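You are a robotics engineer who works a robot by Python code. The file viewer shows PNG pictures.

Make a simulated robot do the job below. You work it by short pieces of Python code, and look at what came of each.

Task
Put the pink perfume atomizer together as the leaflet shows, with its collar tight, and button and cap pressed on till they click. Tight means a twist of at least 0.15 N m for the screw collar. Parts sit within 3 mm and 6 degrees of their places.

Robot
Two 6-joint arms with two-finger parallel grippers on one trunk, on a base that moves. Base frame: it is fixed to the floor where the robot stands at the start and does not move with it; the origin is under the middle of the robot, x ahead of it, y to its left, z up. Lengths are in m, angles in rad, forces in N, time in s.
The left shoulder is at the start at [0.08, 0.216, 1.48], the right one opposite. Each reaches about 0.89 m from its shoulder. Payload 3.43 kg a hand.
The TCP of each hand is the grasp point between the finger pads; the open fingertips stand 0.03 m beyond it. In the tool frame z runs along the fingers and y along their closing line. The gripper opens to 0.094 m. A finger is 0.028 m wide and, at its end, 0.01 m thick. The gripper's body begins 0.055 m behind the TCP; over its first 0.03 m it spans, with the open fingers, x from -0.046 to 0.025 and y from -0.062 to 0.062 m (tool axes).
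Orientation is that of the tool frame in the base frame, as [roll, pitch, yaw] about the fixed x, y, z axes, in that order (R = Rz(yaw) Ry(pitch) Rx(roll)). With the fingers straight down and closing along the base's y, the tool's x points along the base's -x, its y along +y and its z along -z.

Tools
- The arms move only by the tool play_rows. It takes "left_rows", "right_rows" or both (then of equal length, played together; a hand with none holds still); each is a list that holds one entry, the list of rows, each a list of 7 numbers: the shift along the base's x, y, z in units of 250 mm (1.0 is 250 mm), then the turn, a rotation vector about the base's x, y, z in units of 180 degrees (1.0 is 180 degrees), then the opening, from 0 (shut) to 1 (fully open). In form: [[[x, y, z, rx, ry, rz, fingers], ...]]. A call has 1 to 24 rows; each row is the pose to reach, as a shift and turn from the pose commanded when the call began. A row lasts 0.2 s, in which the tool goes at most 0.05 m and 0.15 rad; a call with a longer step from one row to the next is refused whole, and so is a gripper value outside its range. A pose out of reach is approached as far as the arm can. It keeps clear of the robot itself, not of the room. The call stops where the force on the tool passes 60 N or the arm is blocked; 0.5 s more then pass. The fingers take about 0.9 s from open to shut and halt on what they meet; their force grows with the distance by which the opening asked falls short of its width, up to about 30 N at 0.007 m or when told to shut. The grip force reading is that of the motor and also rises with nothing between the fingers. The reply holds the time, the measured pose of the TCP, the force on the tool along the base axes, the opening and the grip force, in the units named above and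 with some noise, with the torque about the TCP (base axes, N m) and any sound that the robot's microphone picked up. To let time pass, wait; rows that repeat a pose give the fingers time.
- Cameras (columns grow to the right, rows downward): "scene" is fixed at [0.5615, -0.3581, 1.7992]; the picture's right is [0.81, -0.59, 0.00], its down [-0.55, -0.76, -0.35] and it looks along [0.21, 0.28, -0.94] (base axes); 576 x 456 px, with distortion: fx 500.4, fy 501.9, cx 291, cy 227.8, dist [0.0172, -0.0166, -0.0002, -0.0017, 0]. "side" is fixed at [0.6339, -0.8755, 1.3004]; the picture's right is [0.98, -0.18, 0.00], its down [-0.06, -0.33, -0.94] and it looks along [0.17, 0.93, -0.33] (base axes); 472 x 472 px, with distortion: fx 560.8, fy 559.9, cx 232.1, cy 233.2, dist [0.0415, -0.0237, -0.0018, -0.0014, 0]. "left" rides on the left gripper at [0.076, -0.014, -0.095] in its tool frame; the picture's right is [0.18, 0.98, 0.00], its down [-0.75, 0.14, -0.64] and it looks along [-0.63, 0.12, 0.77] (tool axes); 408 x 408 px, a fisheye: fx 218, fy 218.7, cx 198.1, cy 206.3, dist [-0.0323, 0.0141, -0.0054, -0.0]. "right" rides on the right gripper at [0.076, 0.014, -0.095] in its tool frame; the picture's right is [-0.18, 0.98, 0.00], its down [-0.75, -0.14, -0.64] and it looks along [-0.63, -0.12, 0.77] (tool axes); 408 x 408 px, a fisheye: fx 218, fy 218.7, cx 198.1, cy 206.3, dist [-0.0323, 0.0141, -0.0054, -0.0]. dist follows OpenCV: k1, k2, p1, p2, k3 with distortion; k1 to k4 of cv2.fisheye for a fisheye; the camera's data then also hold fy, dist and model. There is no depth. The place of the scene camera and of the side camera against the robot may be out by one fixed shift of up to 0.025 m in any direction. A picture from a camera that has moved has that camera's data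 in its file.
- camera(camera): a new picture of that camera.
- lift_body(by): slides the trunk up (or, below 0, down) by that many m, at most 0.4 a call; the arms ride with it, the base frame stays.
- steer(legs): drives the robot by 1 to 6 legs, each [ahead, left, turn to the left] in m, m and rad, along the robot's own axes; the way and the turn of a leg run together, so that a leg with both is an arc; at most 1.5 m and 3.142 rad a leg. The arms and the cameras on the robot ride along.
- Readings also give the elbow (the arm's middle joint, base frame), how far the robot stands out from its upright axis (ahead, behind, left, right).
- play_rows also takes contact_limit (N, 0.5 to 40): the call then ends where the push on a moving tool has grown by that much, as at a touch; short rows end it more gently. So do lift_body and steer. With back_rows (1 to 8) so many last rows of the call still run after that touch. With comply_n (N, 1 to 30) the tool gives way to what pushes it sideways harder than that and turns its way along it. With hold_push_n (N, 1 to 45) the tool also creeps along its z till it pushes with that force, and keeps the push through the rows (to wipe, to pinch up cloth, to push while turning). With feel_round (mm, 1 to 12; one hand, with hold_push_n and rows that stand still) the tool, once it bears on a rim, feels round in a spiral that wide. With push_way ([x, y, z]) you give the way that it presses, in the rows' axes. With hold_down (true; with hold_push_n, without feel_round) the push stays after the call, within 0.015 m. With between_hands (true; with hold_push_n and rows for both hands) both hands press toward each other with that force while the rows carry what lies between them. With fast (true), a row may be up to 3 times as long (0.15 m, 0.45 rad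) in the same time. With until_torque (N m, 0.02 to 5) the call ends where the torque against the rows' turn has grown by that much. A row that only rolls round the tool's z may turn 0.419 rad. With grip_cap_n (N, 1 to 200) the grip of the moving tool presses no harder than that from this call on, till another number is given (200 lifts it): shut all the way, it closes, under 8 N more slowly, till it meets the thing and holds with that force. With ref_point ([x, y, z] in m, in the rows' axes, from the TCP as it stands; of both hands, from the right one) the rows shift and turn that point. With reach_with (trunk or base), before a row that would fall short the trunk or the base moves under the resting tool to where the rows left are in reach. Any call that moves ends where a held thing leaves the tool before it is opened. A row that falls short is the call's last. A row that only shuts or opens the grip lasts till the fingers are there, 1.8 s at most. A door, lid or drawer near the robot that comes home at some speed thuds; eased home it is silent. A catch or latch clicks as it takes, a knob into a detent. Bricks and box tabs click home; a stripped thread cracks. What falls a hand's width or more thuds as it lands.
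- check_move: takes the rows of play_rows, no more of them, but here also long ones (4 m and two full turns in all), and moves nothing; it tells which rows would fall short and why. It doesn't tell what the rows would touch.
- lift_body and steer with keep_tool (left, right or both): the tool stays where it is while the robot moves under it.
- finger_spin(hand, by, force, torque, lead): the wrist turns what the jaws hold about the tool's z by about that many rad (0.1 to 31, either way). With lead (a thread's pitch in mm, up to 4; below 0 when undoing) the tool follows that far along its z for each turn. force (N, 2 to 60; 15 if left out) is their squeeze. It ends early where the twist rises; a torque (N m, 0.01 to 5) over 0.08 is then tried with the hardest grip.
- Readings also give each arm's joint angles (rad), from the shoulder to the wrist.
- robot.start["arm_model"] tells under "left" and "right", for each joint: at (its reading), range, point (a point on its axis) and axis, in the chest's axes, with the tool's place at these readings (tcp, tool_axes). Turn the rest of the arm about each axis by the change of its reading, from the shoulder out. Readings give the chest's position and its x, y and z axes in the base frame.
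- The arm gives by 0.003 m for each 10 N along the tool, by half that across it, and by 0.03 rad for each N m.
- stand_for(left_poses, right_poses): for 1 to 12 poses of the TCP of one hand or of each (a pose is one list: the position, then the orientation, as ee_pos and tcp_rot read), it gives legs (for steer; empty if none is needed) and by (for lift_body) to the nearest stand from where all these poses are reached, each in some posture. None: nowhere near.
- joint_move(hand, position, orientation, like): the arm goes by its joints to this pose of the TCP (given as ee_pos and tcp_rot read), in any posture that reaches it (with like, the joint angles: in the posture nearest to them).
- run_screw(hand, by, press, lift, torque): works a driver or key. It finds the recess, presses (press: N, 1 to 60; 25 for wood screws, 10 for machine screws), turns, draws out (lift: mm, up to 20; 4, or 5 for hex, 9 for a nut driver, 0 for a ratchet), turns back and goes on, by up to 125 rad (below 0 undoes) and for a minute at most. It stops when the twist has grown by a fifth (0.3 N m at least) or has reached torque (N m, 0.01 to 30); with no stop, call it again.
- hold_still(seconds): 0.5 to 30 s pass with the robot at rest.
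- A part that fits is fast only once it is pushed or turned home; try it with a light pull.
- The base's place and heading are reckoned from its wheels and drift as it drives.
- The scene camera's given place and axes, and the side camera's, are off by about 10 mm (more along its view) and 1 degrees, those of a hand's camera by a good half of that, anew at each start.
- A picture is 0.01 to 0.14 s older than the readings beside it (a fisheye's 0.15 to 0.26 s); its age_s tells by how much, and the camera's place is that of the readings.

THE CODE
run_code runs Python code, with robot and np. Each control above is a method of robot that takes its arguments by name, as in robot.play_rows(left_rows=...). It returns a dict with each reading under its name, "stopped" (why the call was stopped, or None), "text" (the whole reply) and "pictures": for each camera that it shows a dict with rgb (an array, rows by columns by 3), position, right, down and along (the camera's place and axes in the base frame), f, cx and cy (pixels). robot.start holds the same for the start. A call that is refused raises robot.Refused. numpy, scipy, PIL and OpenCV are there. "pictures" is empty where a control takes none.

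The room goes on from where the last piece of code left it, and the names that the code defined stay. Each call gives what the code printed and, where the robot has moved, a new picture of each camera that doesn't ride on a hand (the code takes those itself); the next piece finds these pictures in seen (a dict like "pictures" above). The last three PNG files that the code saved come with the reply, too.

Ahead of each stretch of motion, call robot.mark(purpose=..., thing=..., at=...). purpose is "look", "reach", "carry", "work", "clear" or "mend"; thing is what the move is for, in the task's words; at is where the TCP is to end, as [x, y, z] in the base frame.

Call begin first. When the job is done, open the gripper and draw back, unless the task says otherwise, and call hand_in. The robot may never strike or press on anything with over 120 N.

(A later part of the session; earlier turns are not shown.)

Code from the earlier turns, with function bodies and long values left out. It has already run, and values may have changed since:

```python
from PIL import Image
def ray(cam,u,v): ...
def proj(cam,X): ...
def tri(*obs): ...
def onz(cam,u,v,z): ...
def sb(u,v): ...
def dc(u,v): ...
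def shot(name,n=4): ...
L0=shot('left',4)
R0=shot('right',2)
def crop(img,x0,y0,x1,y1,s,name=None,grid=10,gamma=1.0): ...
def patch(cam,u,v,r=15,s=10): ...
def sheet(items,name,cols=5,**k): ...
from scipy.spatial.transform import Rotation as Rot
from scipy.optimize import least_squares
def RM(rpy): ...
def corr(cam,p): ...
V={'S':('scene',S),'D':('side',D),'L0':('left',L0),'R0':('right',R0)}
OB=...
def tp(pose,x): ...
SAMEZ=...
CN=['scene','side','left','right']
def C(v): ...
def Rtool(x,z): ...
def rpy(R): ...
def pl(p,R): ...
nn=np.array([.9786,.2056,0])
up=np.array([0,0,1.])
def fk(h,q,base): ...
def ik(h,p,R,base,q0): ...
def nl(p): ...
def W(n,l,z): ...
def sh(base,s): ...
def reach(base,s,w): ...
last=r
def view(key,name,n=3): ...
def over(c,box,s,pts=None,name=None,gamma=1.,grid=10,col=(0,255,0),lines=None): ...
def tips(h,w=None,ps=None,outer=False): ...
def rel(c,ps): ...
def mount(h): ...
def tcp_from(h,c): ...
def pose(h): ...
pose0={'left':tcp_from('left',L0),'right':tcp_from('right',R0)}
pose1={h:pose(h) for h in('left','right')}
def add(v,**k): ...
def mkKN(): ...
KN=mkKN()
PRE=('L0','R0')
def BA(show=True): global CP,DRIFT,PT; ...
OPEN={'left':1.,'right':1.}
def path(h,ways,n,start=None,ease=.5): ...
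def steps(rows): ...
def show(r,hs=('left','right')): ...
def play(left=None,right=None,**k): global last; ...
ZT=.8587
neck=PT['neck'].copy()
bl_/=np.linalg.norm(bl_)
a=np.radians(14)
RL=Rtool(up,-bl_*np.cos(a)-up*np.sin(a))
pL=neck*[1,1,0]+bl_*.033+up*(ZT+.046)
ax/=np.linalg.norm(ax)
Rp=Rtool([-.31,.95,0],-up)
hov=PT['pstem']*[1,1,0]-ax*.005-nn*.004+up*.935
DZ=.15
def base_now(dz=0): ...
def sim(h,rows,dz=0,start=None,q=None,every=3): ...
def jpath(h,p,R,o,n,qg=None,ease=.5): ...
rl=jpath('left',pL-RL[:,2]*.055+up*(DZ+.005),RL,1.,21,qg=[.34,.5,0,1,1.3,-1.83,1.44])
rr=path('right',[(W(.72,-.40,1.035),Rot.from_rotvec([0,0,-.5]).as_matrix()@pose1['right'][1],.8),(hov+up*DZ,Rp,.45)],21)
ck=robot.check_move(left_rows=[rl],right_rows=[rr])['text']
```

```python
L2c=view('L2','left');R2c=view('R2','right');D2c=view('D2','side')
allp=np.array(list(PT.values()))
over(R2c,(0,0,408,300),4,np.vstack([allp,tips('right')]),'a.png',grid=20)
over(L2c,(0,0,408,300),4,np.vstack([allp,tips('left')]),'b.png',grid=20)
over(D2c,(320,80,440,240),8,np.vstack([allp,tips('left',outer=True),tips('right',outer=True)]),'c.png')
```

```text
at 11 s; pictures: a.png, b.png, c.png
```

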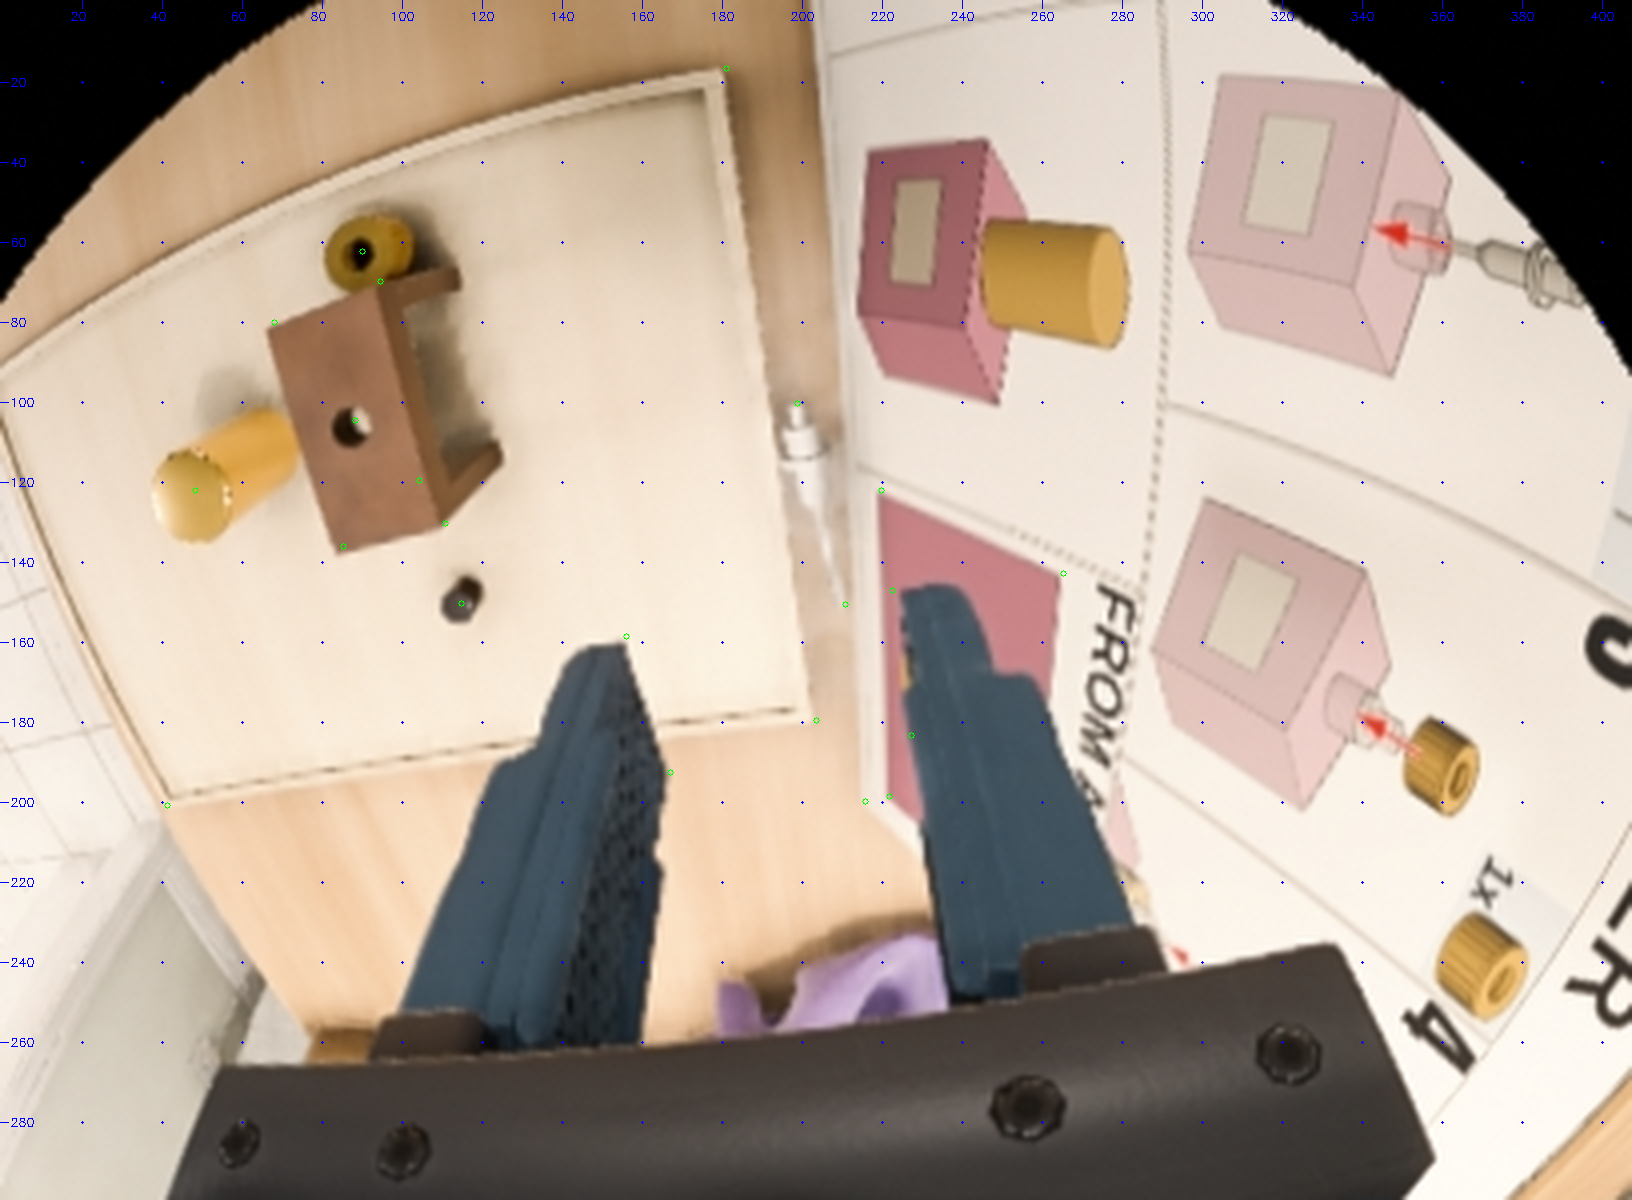

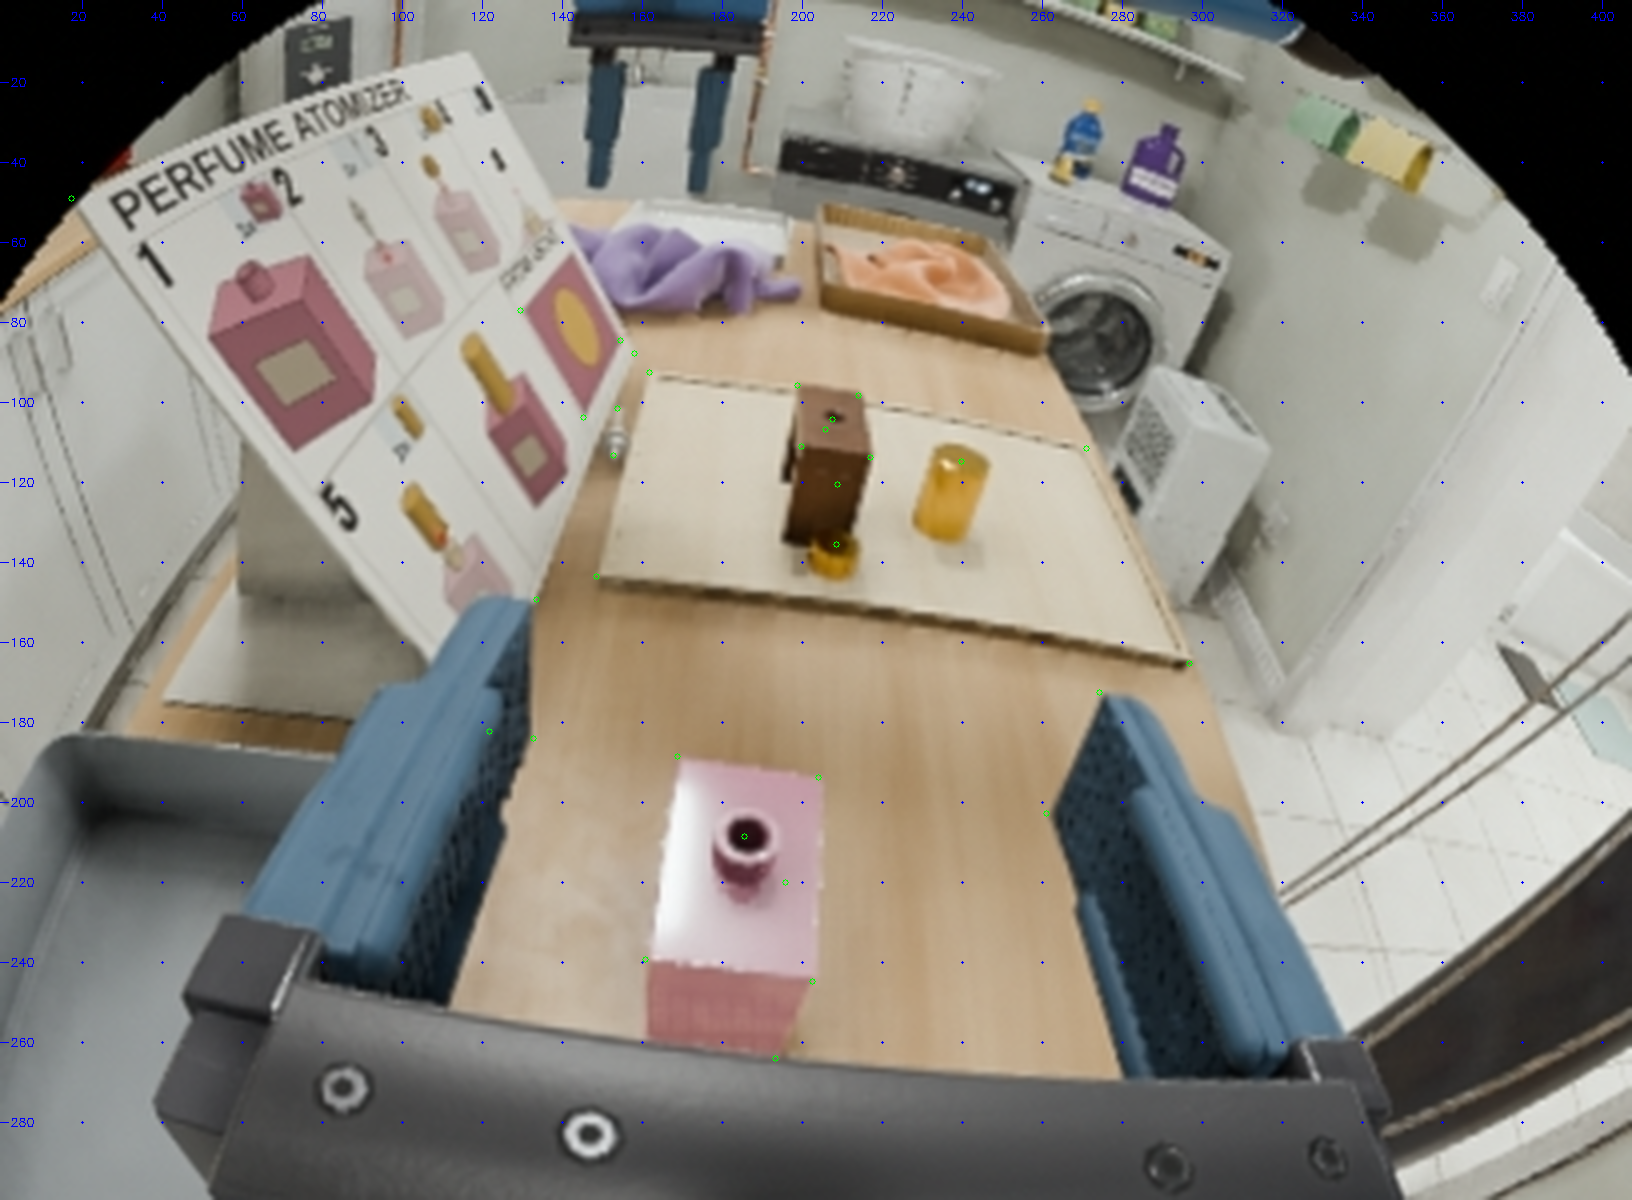

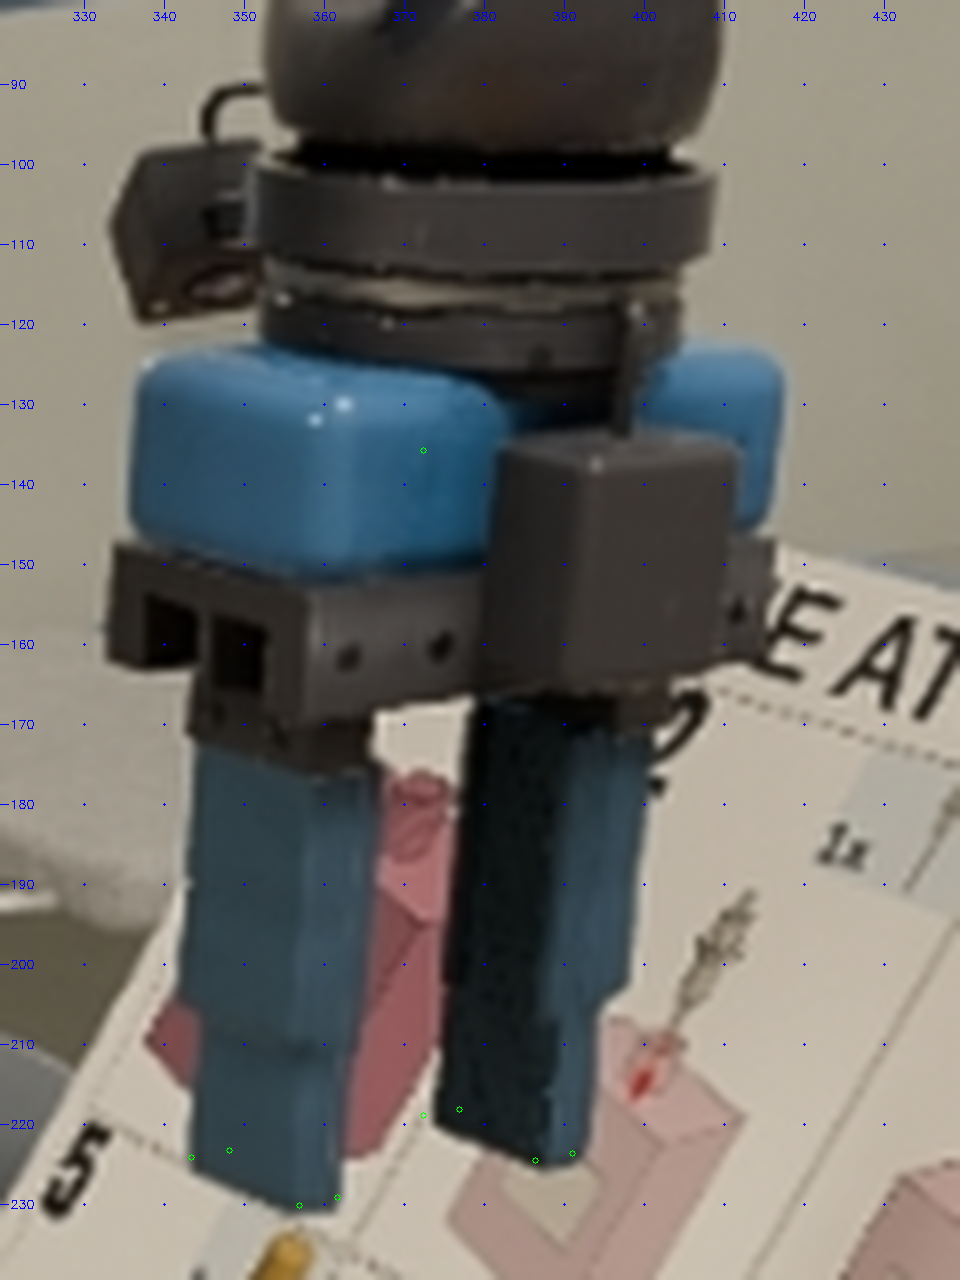

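```python
robot.mark(purpose='reach',thing='pump',at=[float(x) for x in hov])
last=robot.lift_body(by=-DZ);show(last)
L3c=view('L3','left');R3c=view('R3','right',5);D3c=view('D3','side')
print(V['R3'][1]['pose'])
over(R3c,(0,0,408,300),4,np.vstack([allp,tips('right')]),'a.png',grid=20)
over(L3c,(0,0,408,300),4,np.vstack([allp,tips('left'),tips('right')]),'b.png',grid=20)
over(R3c,(140,110,250,240),10,np.vstack([allp,tips('right')]),'c.png',gamma=2.5)
```

```text
t: 13.3
left_ee_pos: [0.7446, 0.1757, 0.9232]
left_tcp_rot: [3.138, -1.324, -1.382]
left_force: [-0.6, 0.1, -0.8]
left_torque: [0.01, -0.02, 0.0]
left_grip_width: 0.0939
left_grip_force: 0.1
left_joint angles: [0.337, 0.506, 0.0, 1.0, 1.299, -1.827, 1.438]
right_ee_pos: [0.9201, -0.2212, 0.9364]
right_tcp_rot: [-3.139, 0.002, 1.889]
right_force: [-0.2, -0.2, 0.1]
right_torque: [0.01, -0.02, 0.01]
right_grip_width: 0.0419
right_grip_force: 0.1
right_joint angles: [0.017, 0.904, 0.0, 0.805, -0.003, -1.71, 1.367]
chest position: [0.1901, -0.0892, 1.3279]
stops so far: 1
{'left': (array([0.7435, 0.1764, 0.923 ]), array([[ 0.0472, -0.9827,  0.1793],
       [-0.2399, -0.1854, -0.9529],
       [ 0.9697,  0.002 , -0.2445]])), 'right': (array([ 0.9199, -0.2218,  0.9373]), array([[-0.312 ,  0.9501, -0.0003],
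       [ 0.9501,  0.312 , -0.0028],
       [-0.0025, -0.0012, -1.    ]]))}
at 13 s; pictures: scene, side, a.png, b.png, c.png
```

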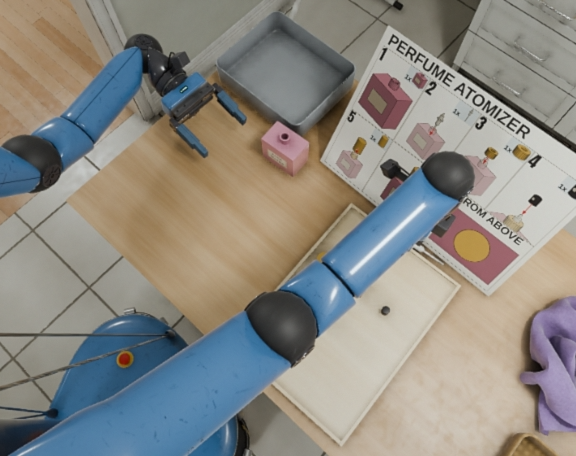

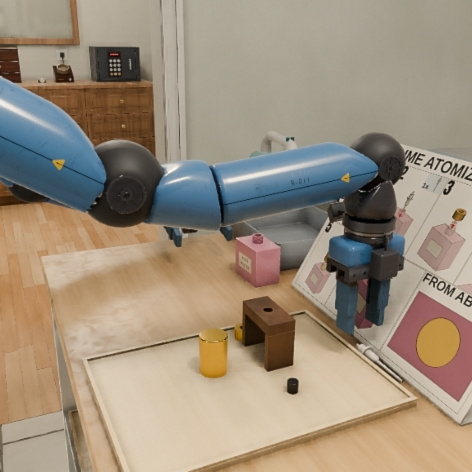

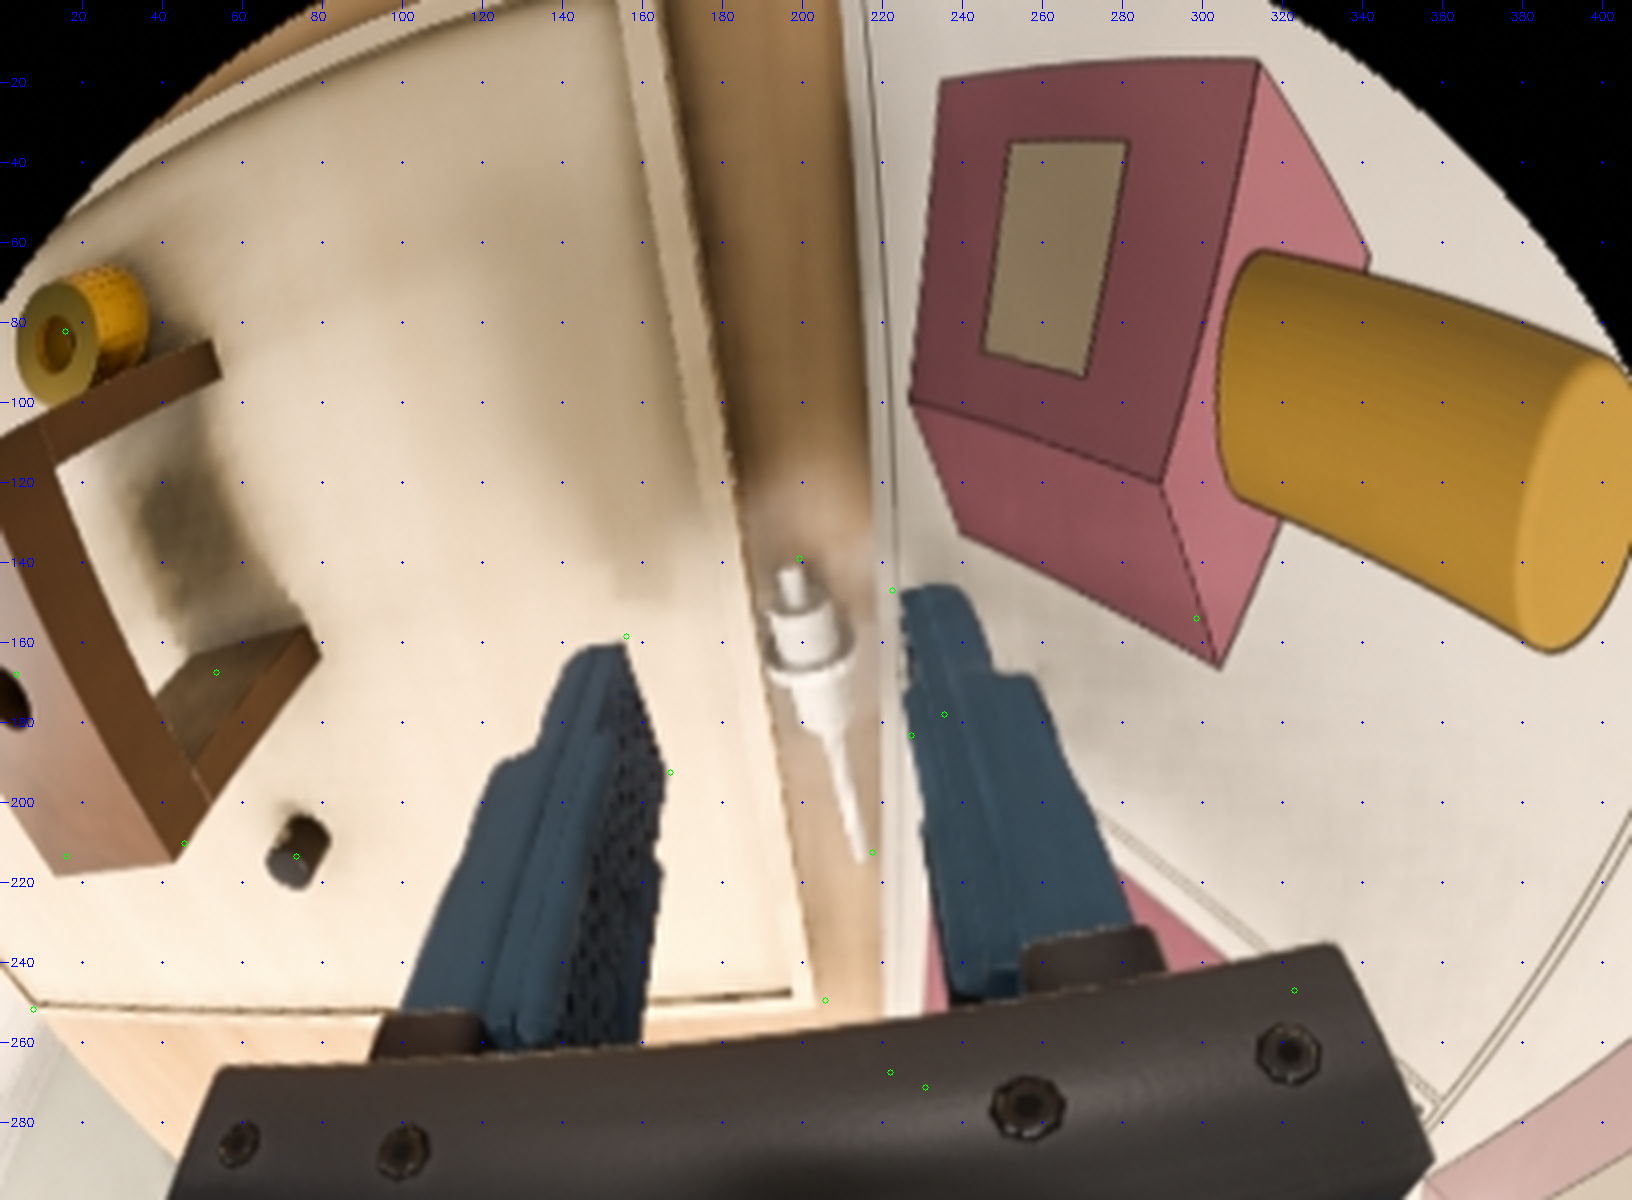

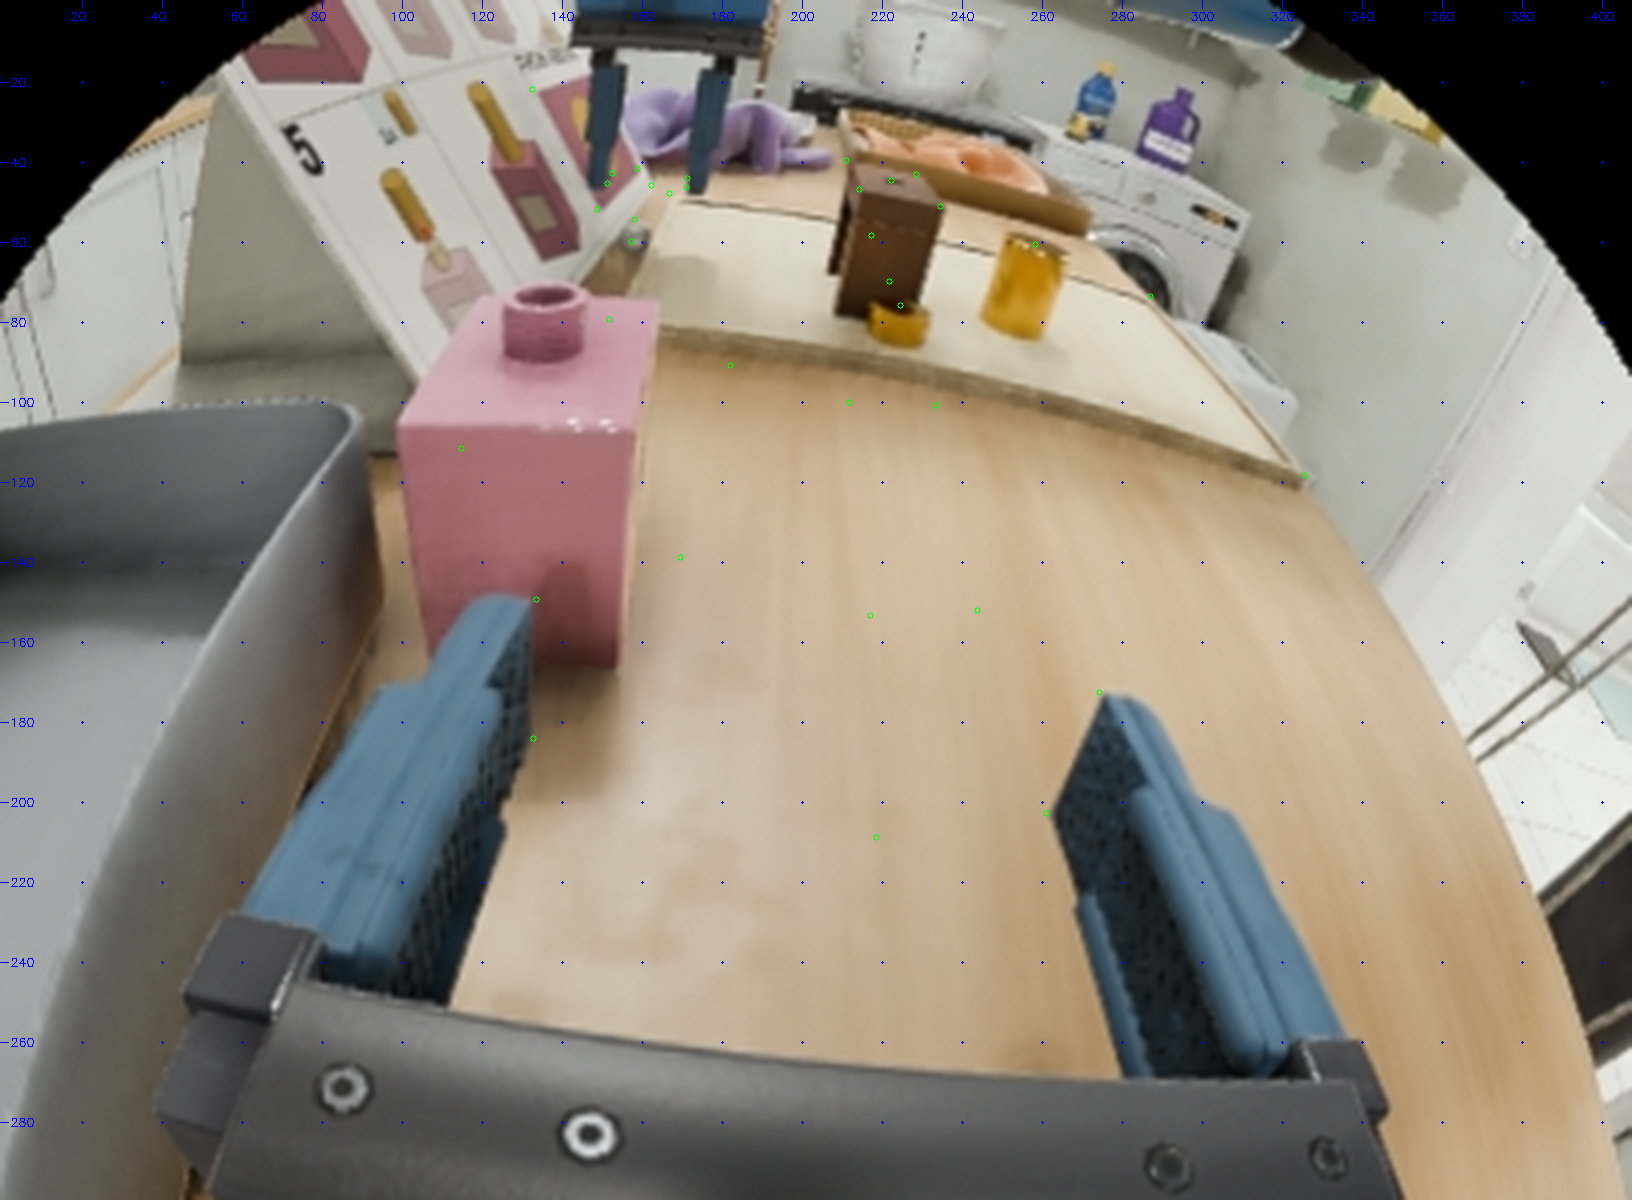

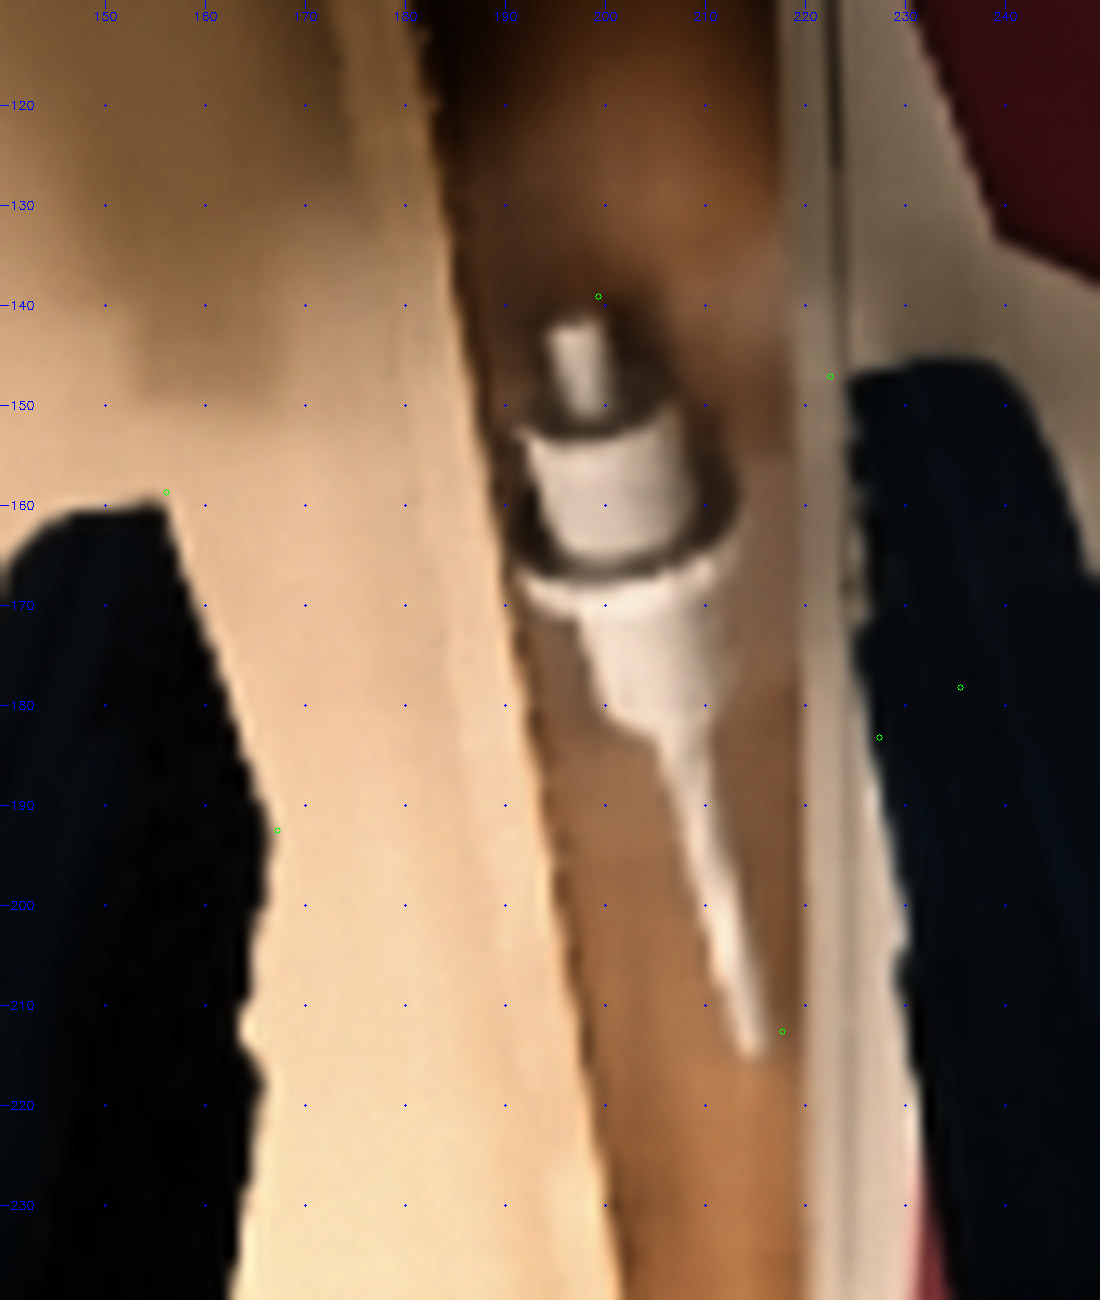

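```python
print(last['text'])
S3c=view('S3','scene')
a=crop(L3c['rgb'],92,62,172,172,8)
b=crop(D3c['rgb'],222,205,302,315,8)
c=crop(S3c['rgb'],250,95,320,205,8)
Image.fromarray(np.hstack([a,b,c])).save('a.png')
sheet([(R2c,180,16),(R2c,66,81),(R2c,94,70),(R2c,83,138),(R2c,109,131),(R2c,87,106),(R2c,89,63),(R2c,114,150),(R2c,202,180),(R2c,219,123),(R2c,265,144),(R2c,221,199),(R2c,47,123),(R2c,216,37),(R2c,246,34),(R2c,214,78),(R2c,249,101),(R2c,114,72),(R2c,125,115),(R2c,240,82)],'b.png')
sheet([(R3c,13,85),(R3c,13,218),(R3c,43,215),(R3c,73,213),(R3c,203,252),(R3c,234,19),(R3c,314,14),(R3c,227,100),(R3c,304,167),(R3c,290,120),(R3c,55,94),(R3c,80,164),(L2c,169,189),(L2c,205,194),(L2c,204,244),(L2c,162,239),(L2c,186,208),(L2c,149,143),(L2c,297,165),(L2c,18,50)],'c.png')
```

```text
t: 13.3
left_ee_pos: [0.7446, 0.1757, 0.9232]
left_tcp_rot: [3.138, -1.324, -1.382]
left_force: [-0.6, 0.1, -0.8]
left_torque: [0.01, -0.02, 0.0]
left_grip_width: 0.0939
left_grip_force: 0.1
left_joint angles: [0.337, 0.506, 0.0, 1.0, 1.299, -1.827, 1.438]
left_elbow: [0.4268, 0.2277, 1.034]
right_ee_pos: [0.9201, -0.2212, 0.9364]
right_tcp_rot: [-3.139, 0.002, 1.889]
right_force: [-0.2, -0.2, 0.1]
right_torque: [0.01, -0.02, 0.01]
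right_grip_width: 0.0419
right_grip_force: 0.1
right_joint angles: [0.017, 0.904, 0.0, 0.805, -0.003, -1.71, 1.367]
right_elbow: [0.6019, -0.2554, 1.1328]
trunk travel left (down, up): [-0.661, 0.179]
robot x, y, heading: [0.1878, -0.0864, 0.139]
stands out: [0.759, 0.382, 0.44, 0.376]
chest position: [0.1901, -0.0892, 1.3279]
chest axes: [[0.9914, 0.131, 0.0001], [-0.131, 0.9914, 0.0], [-0.0001, 0.0, 1.0]]
stops so far: 1
at 13 s; pictures: a.png, b.png, c.png
```

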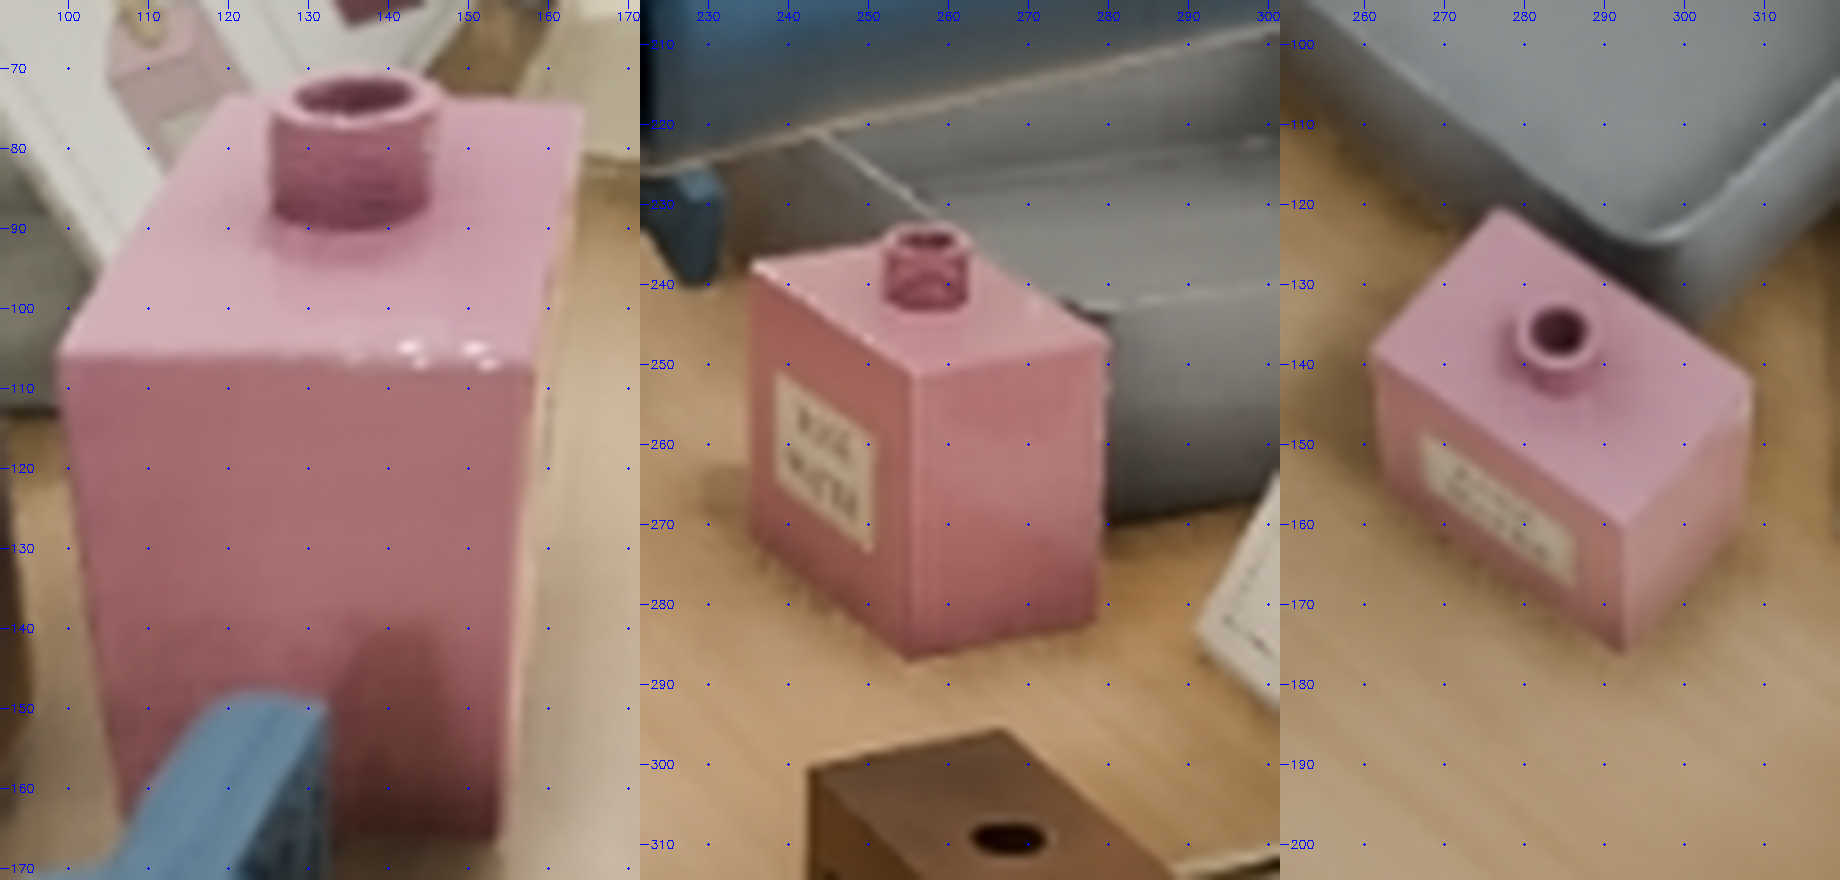

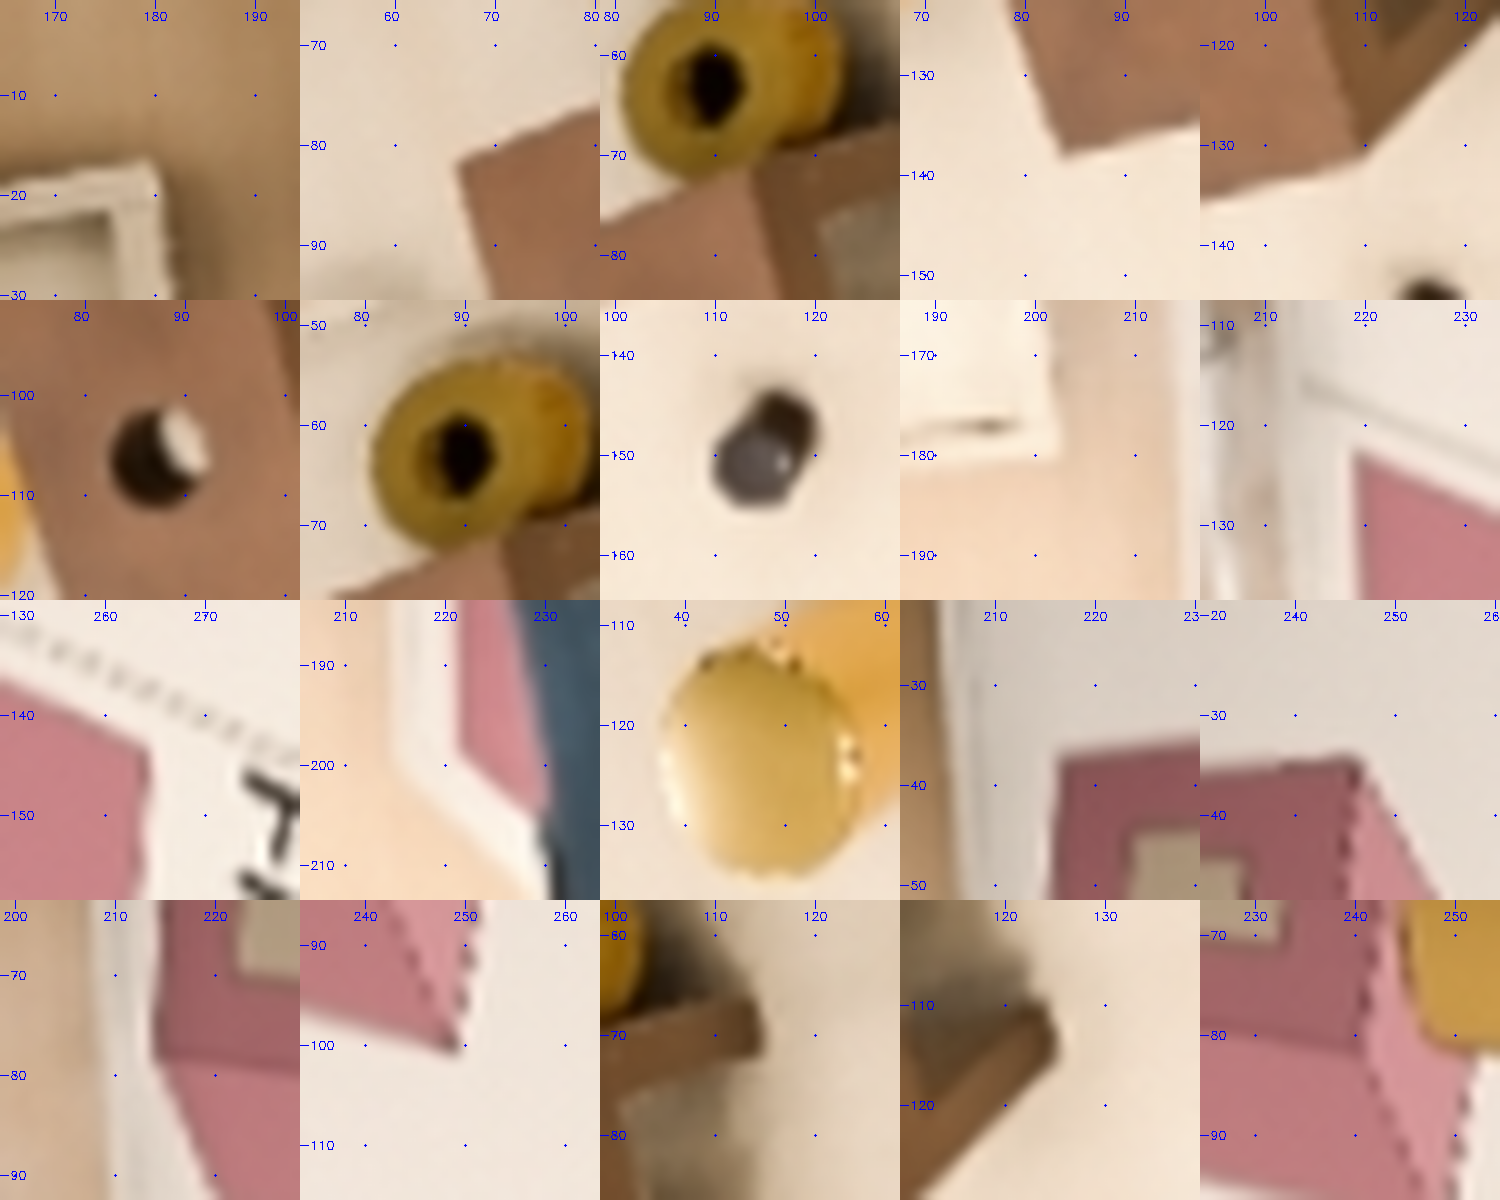

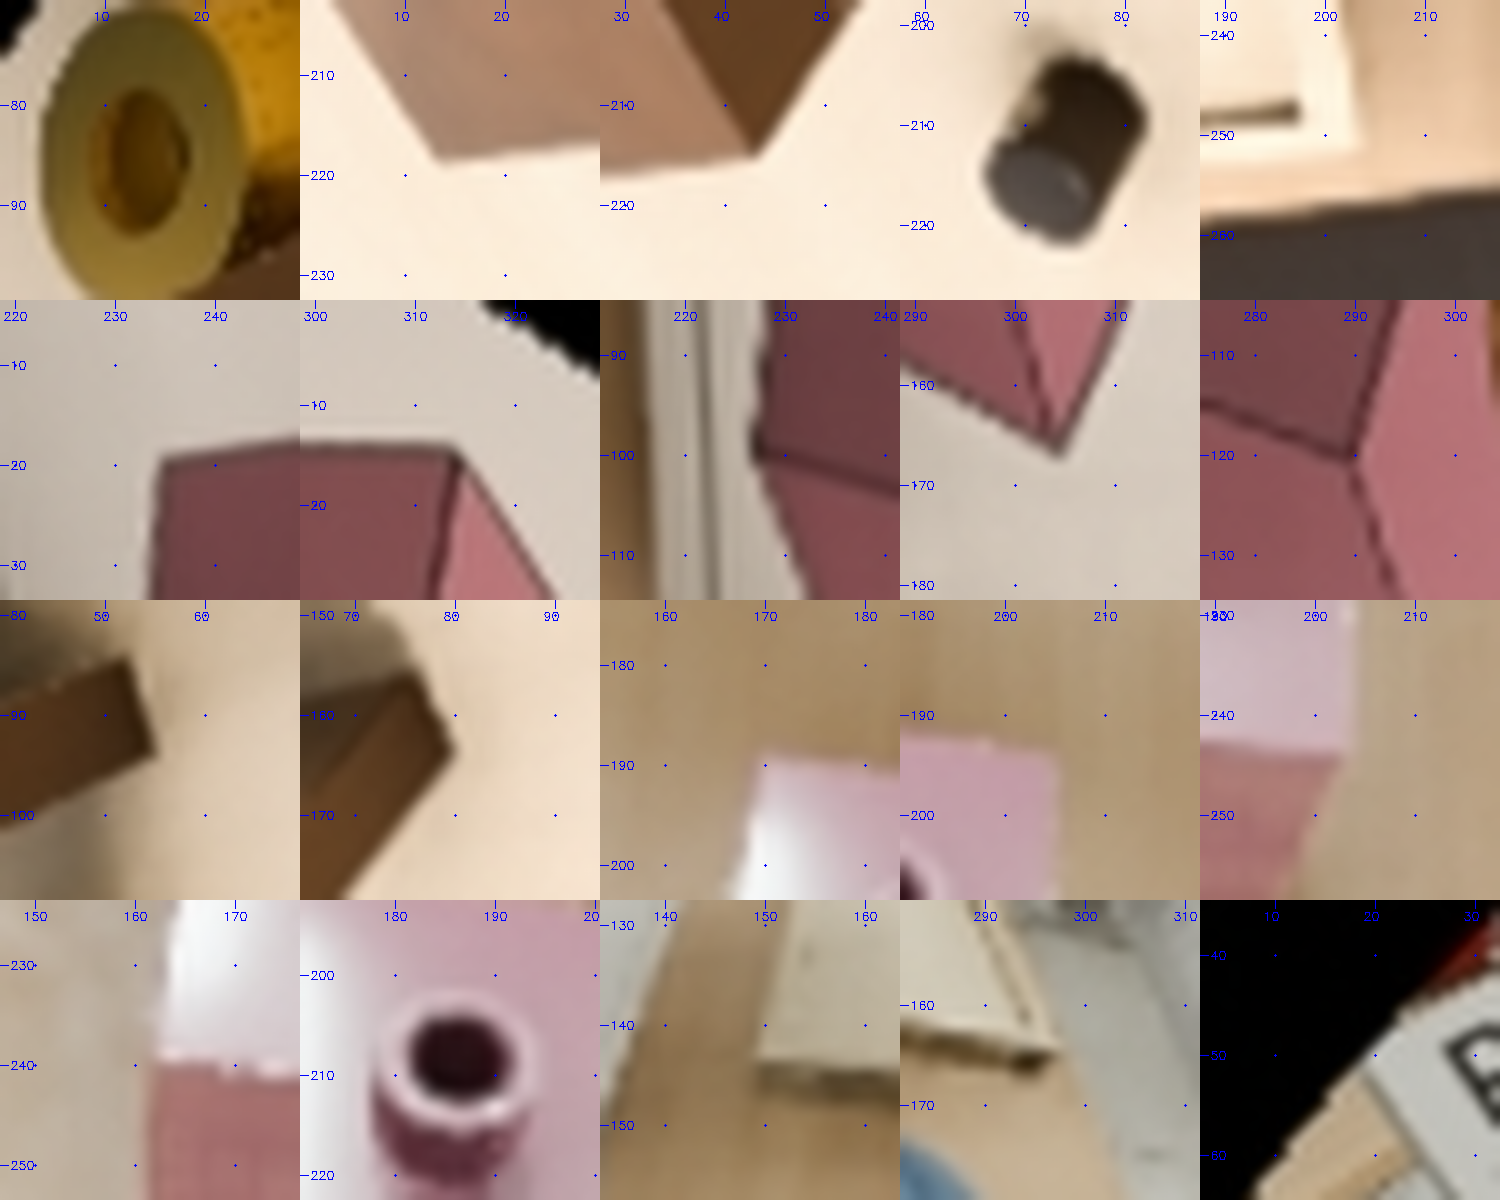

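```python
add('R2',t_fl=(180,16.4),s_nl=(66.1,81.6),s_fl=(93.3,70.9),s_nr=(83.6,138.3),s_fr=(109.9,131.3),s_hole=(87.3,106.2),collar=(88.9,63.4),but=(114,151.1),t_fr=(202.6,180.3),p_bl=(218.7,122.3),p_tl=(264.7,143.5),p_br=(221.3,199.2),captop=(47.5,123.8),
    k1=(216.3,37),k2=(246.3,34.2),k3=(213.9,78.3),k4=(249,100.7),k5=(240.4,81.9),sb1=(115,72),sb2=(125.8,115.3))
add('R3',collar=(13.5,85.6),s_nr=(13.3,218.7),s_fr=(43.2,215.4),but=(71.6,216.8),t_fr=(203.6,251.6),k1=(234.7,19.2),k2=(314.1,14.2),k3=(226.7,100),k4=(304.2,166.9),k5=(289.4,120.6),sb1=(55.1,94),sb2=(80.3,163.6),ptip=(214.7,215))
add('L2',b_fr=(169.3,188.4),b_nr=(205.3,193.7),b_nl=(203.6,244.3),b_fl=(161.5,239.5),neck=(186.4,208.3),t_fl=(149.2,143.3),t_nl=(297.6,164.8))
add('L3',N=(135.6,73.6),B_fl=(98.4,105.3),B_nl=(159,107),B_nr=(164.6,74.7),B_fr=(119,73.4),t_nl=(327.5,119))
add('D3',N=(257.4,234.5),B_nl=(235,237.4),B_nr=(255.7,251.2),B_fr=(280.2,246.7),BB_nr=(255,287.3))
add('S3',N=(284.4,135.8),B_nl=(260.7,138.2),B_nr=(292.4,159.8),B_fr=(308.8,142),B_fl=(276.8,120),BB_nr=(292.3,176.6))
pose2=V['R2'][1]['pose']
KN=[('R0',tp(pose0['right'],[.0135,-.0477,.0295]),(119.5,167.7),1.),('R0',tp(pose0['right'],[-.0135,-.0477,.0295]),(132,199),1.5),
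    ('R0',tp(pose0['right'],[.0135,.0477,.0295]),(265.7,141.5),1.),
    ('L0',tp(pose0['left'],[.0135,-.0477,.0295]),(132.2,149.3),1.),
    ('L0',tp(pose0['left'],[.0135,.0477,.0295]),(275.5,173),1.),('L0',tp(pose0['left'],[-.0135,.0477,.0295]),(262.7,203),1.5),
    ('R2',tp(pose2['right'],[.0135,-.0217,.0295]),(155.8,159.8),1.),('R2',tp(pose2['right'],[.0135,.0217,.0295]),(224.2,147.2),1.),
    ('D',tp(pose1['left'],[0,-.055,.030]),(240.8,166.1),.6),('D',tp(pose1['left'],[0,.047,.030]),(223.3,154.5),.6),
    ('D',tp(pose1['right'],[0,-.055,.030]),(206,333.5),.7),('D',tp(pose2['right'],[.014,.0217,.030]),(373.7,220),.8)]
SAMEZ+=[['B_nr','B_nl','B_fr','B_fl','b_nr'],['N','neck'],['sb1','sb2','sb_nr'],['t_nr','t_fr']]
BA()
for n in('N','B_nr','B_nl','B_fr','B_fl','neck'): print(n,nl(PT[n]))
L3c=C('L3');L1c=C('L1')
print('tub rim',[nl(onz(L1c,*p,.918)) for p in[(180,159),(240,164),(290,171)]],[nl(onz(L3c,*p,.918)) for p in[(88,106),(53,160),(22,240)]])
```

```text
S rms 0.26 [('table', array([-0.1, -1. ]))]
D rms 0.17 []
L0 rms 0.33 []
R0 rms 0.34 []
L1 rms 0.32 [('ptip', array([ 0., -1.]))]
R1 rms 0.38 []
L2 rms 0.32 []
R2 rms 0.24 []
L3 rms 0.31 []
R3 rms 0.39 [('s_nr', array([ 0.7, -1.2]))]
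D3 rms 0.13 []
S3 rms 0.2 []
kn R0 (265.7, 141.5) [-0.3  1.5]
kn R2 (224.2, 147.2) [-0.2  1.1]
kn D (206, 333.5) [1.6 0.8]
drift [-0.0017  0.0002 -0.0031]
scene [-0.0094  0.0071  0.0146  0.006  -0.0028 -0.0082]
side [-0.0175  0.0069 -0.0075 -0.0061  0.0013 -0.0054]
left [-0.0025 -0.002   0.0006 -0.0045 -0.0056  0.0032]
right [ 0.0037  0.0001  0.0055 -0.0084 -0.0041  0.0012]
neck [0.7593 0.0908 0.9445]
b_nr [0.7415 0.0464 0.9299]
b_nl [0.7262 0.1255 0.9299]
b_fr [0.7918 0.0561 0.9301]
b_fl [0.7773 0.1351 0.9295]
bb_nr [0.7413 0.0473 0.8589]
bb_nl [0.7266 0.1251 0.8591]
s_hole [ 0.7883 -0.2122  0.9376]
s_fl [ 0.7978 -0.169   0.9374]
s_fr [ 0.8172 -0.2461  0.9379]
s_nr [ 0.7793 -0.2552  0.938 ]
s_nl [ 0.7601 -0.1788  0.9375]
sb_nr [ 0.7791 -0.2557  0.8682]
captop [ 0.7084 -0.2391  0.921 ]
t_nl [ 0.5337 -0.1848  0.8715]
t_fl [ 0.8831 -0.0956  0.8714]
t_fr [ 0.9463 -0.3481  0.872 ]
table [0.4221 0.2444 0.859 ]
l_bl [0.8903 0.0185 0.8641]
l_tl [1.0377 0.0509 1.1243]
l_br [ 0.9767 -0.393   0.8643]
p_bl [ 0.9544 -0.2409  0.8821]
p_tl [ 0.9986 -0.2312  0.959 ]
p_br [ 0.9829 -0.3755  0.882 ]
ptip [ 0.9507 -0.2978  0.8627]
pstem [ 0.9213 -0.2155  0.8724]
but [ 0.7997 -0.3022  0.8828]
t_nr [ 0.5976 -0.4363  0.8718]
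collar [ 0.7653 -0.162   0.8854]
k1 [ 0.9319 -0.121   0.8855]
k2 [ 0.9593 -0.1152  0.9329]
k3 [ 0.9385 -0.1801  0.8681]
k4 [ 0.9756 -0.1918  0.9357]
k5 [ 0.9648 -0.1728  0.9226]
sb1 [ 0.799  -0.1789  0.8684]
sb2 [ 0.8166 -0.2465  0.8683]
N [0.8372 0.0677 0.9447]
B_fl [0.8503 0.1125 0.9304]
B_nl [0.8004 0.0975 0.9301]
B_nr [0.8238 0.0223 0.9302]
B_fr [0.8735 0.037  0.93  ]
BB_nr [0.8242 0.0227 0.8592]
N [ 0.8332 -0.1059  0.9447]
B_nr [ 0.8108 -0.1475  0.9302]
B_nl [ 0.8034 -0.0692  0.9301]
B_fr [ 0.8624 -0.1434  0.93  ]
B_fl [ 0.8552 -0.0647  0.9304]
neck [ 0.7617 -0.0672  0.9445]
tub rim [array([ 0.8752, -0.0741,  0.918 ]), array([0.8737, 0.0151, 0.918 ]), array([0.8739, 0.0998, 0.918 ])] [array([ 0.8761, -0.0848,  0.918 ]), array([ 0.8731, -0.0082,  0.918 ]), array([0.867 , 0.0553, 0.918 ])]
at 13 s; pictures: none, as the robot has not moved
```

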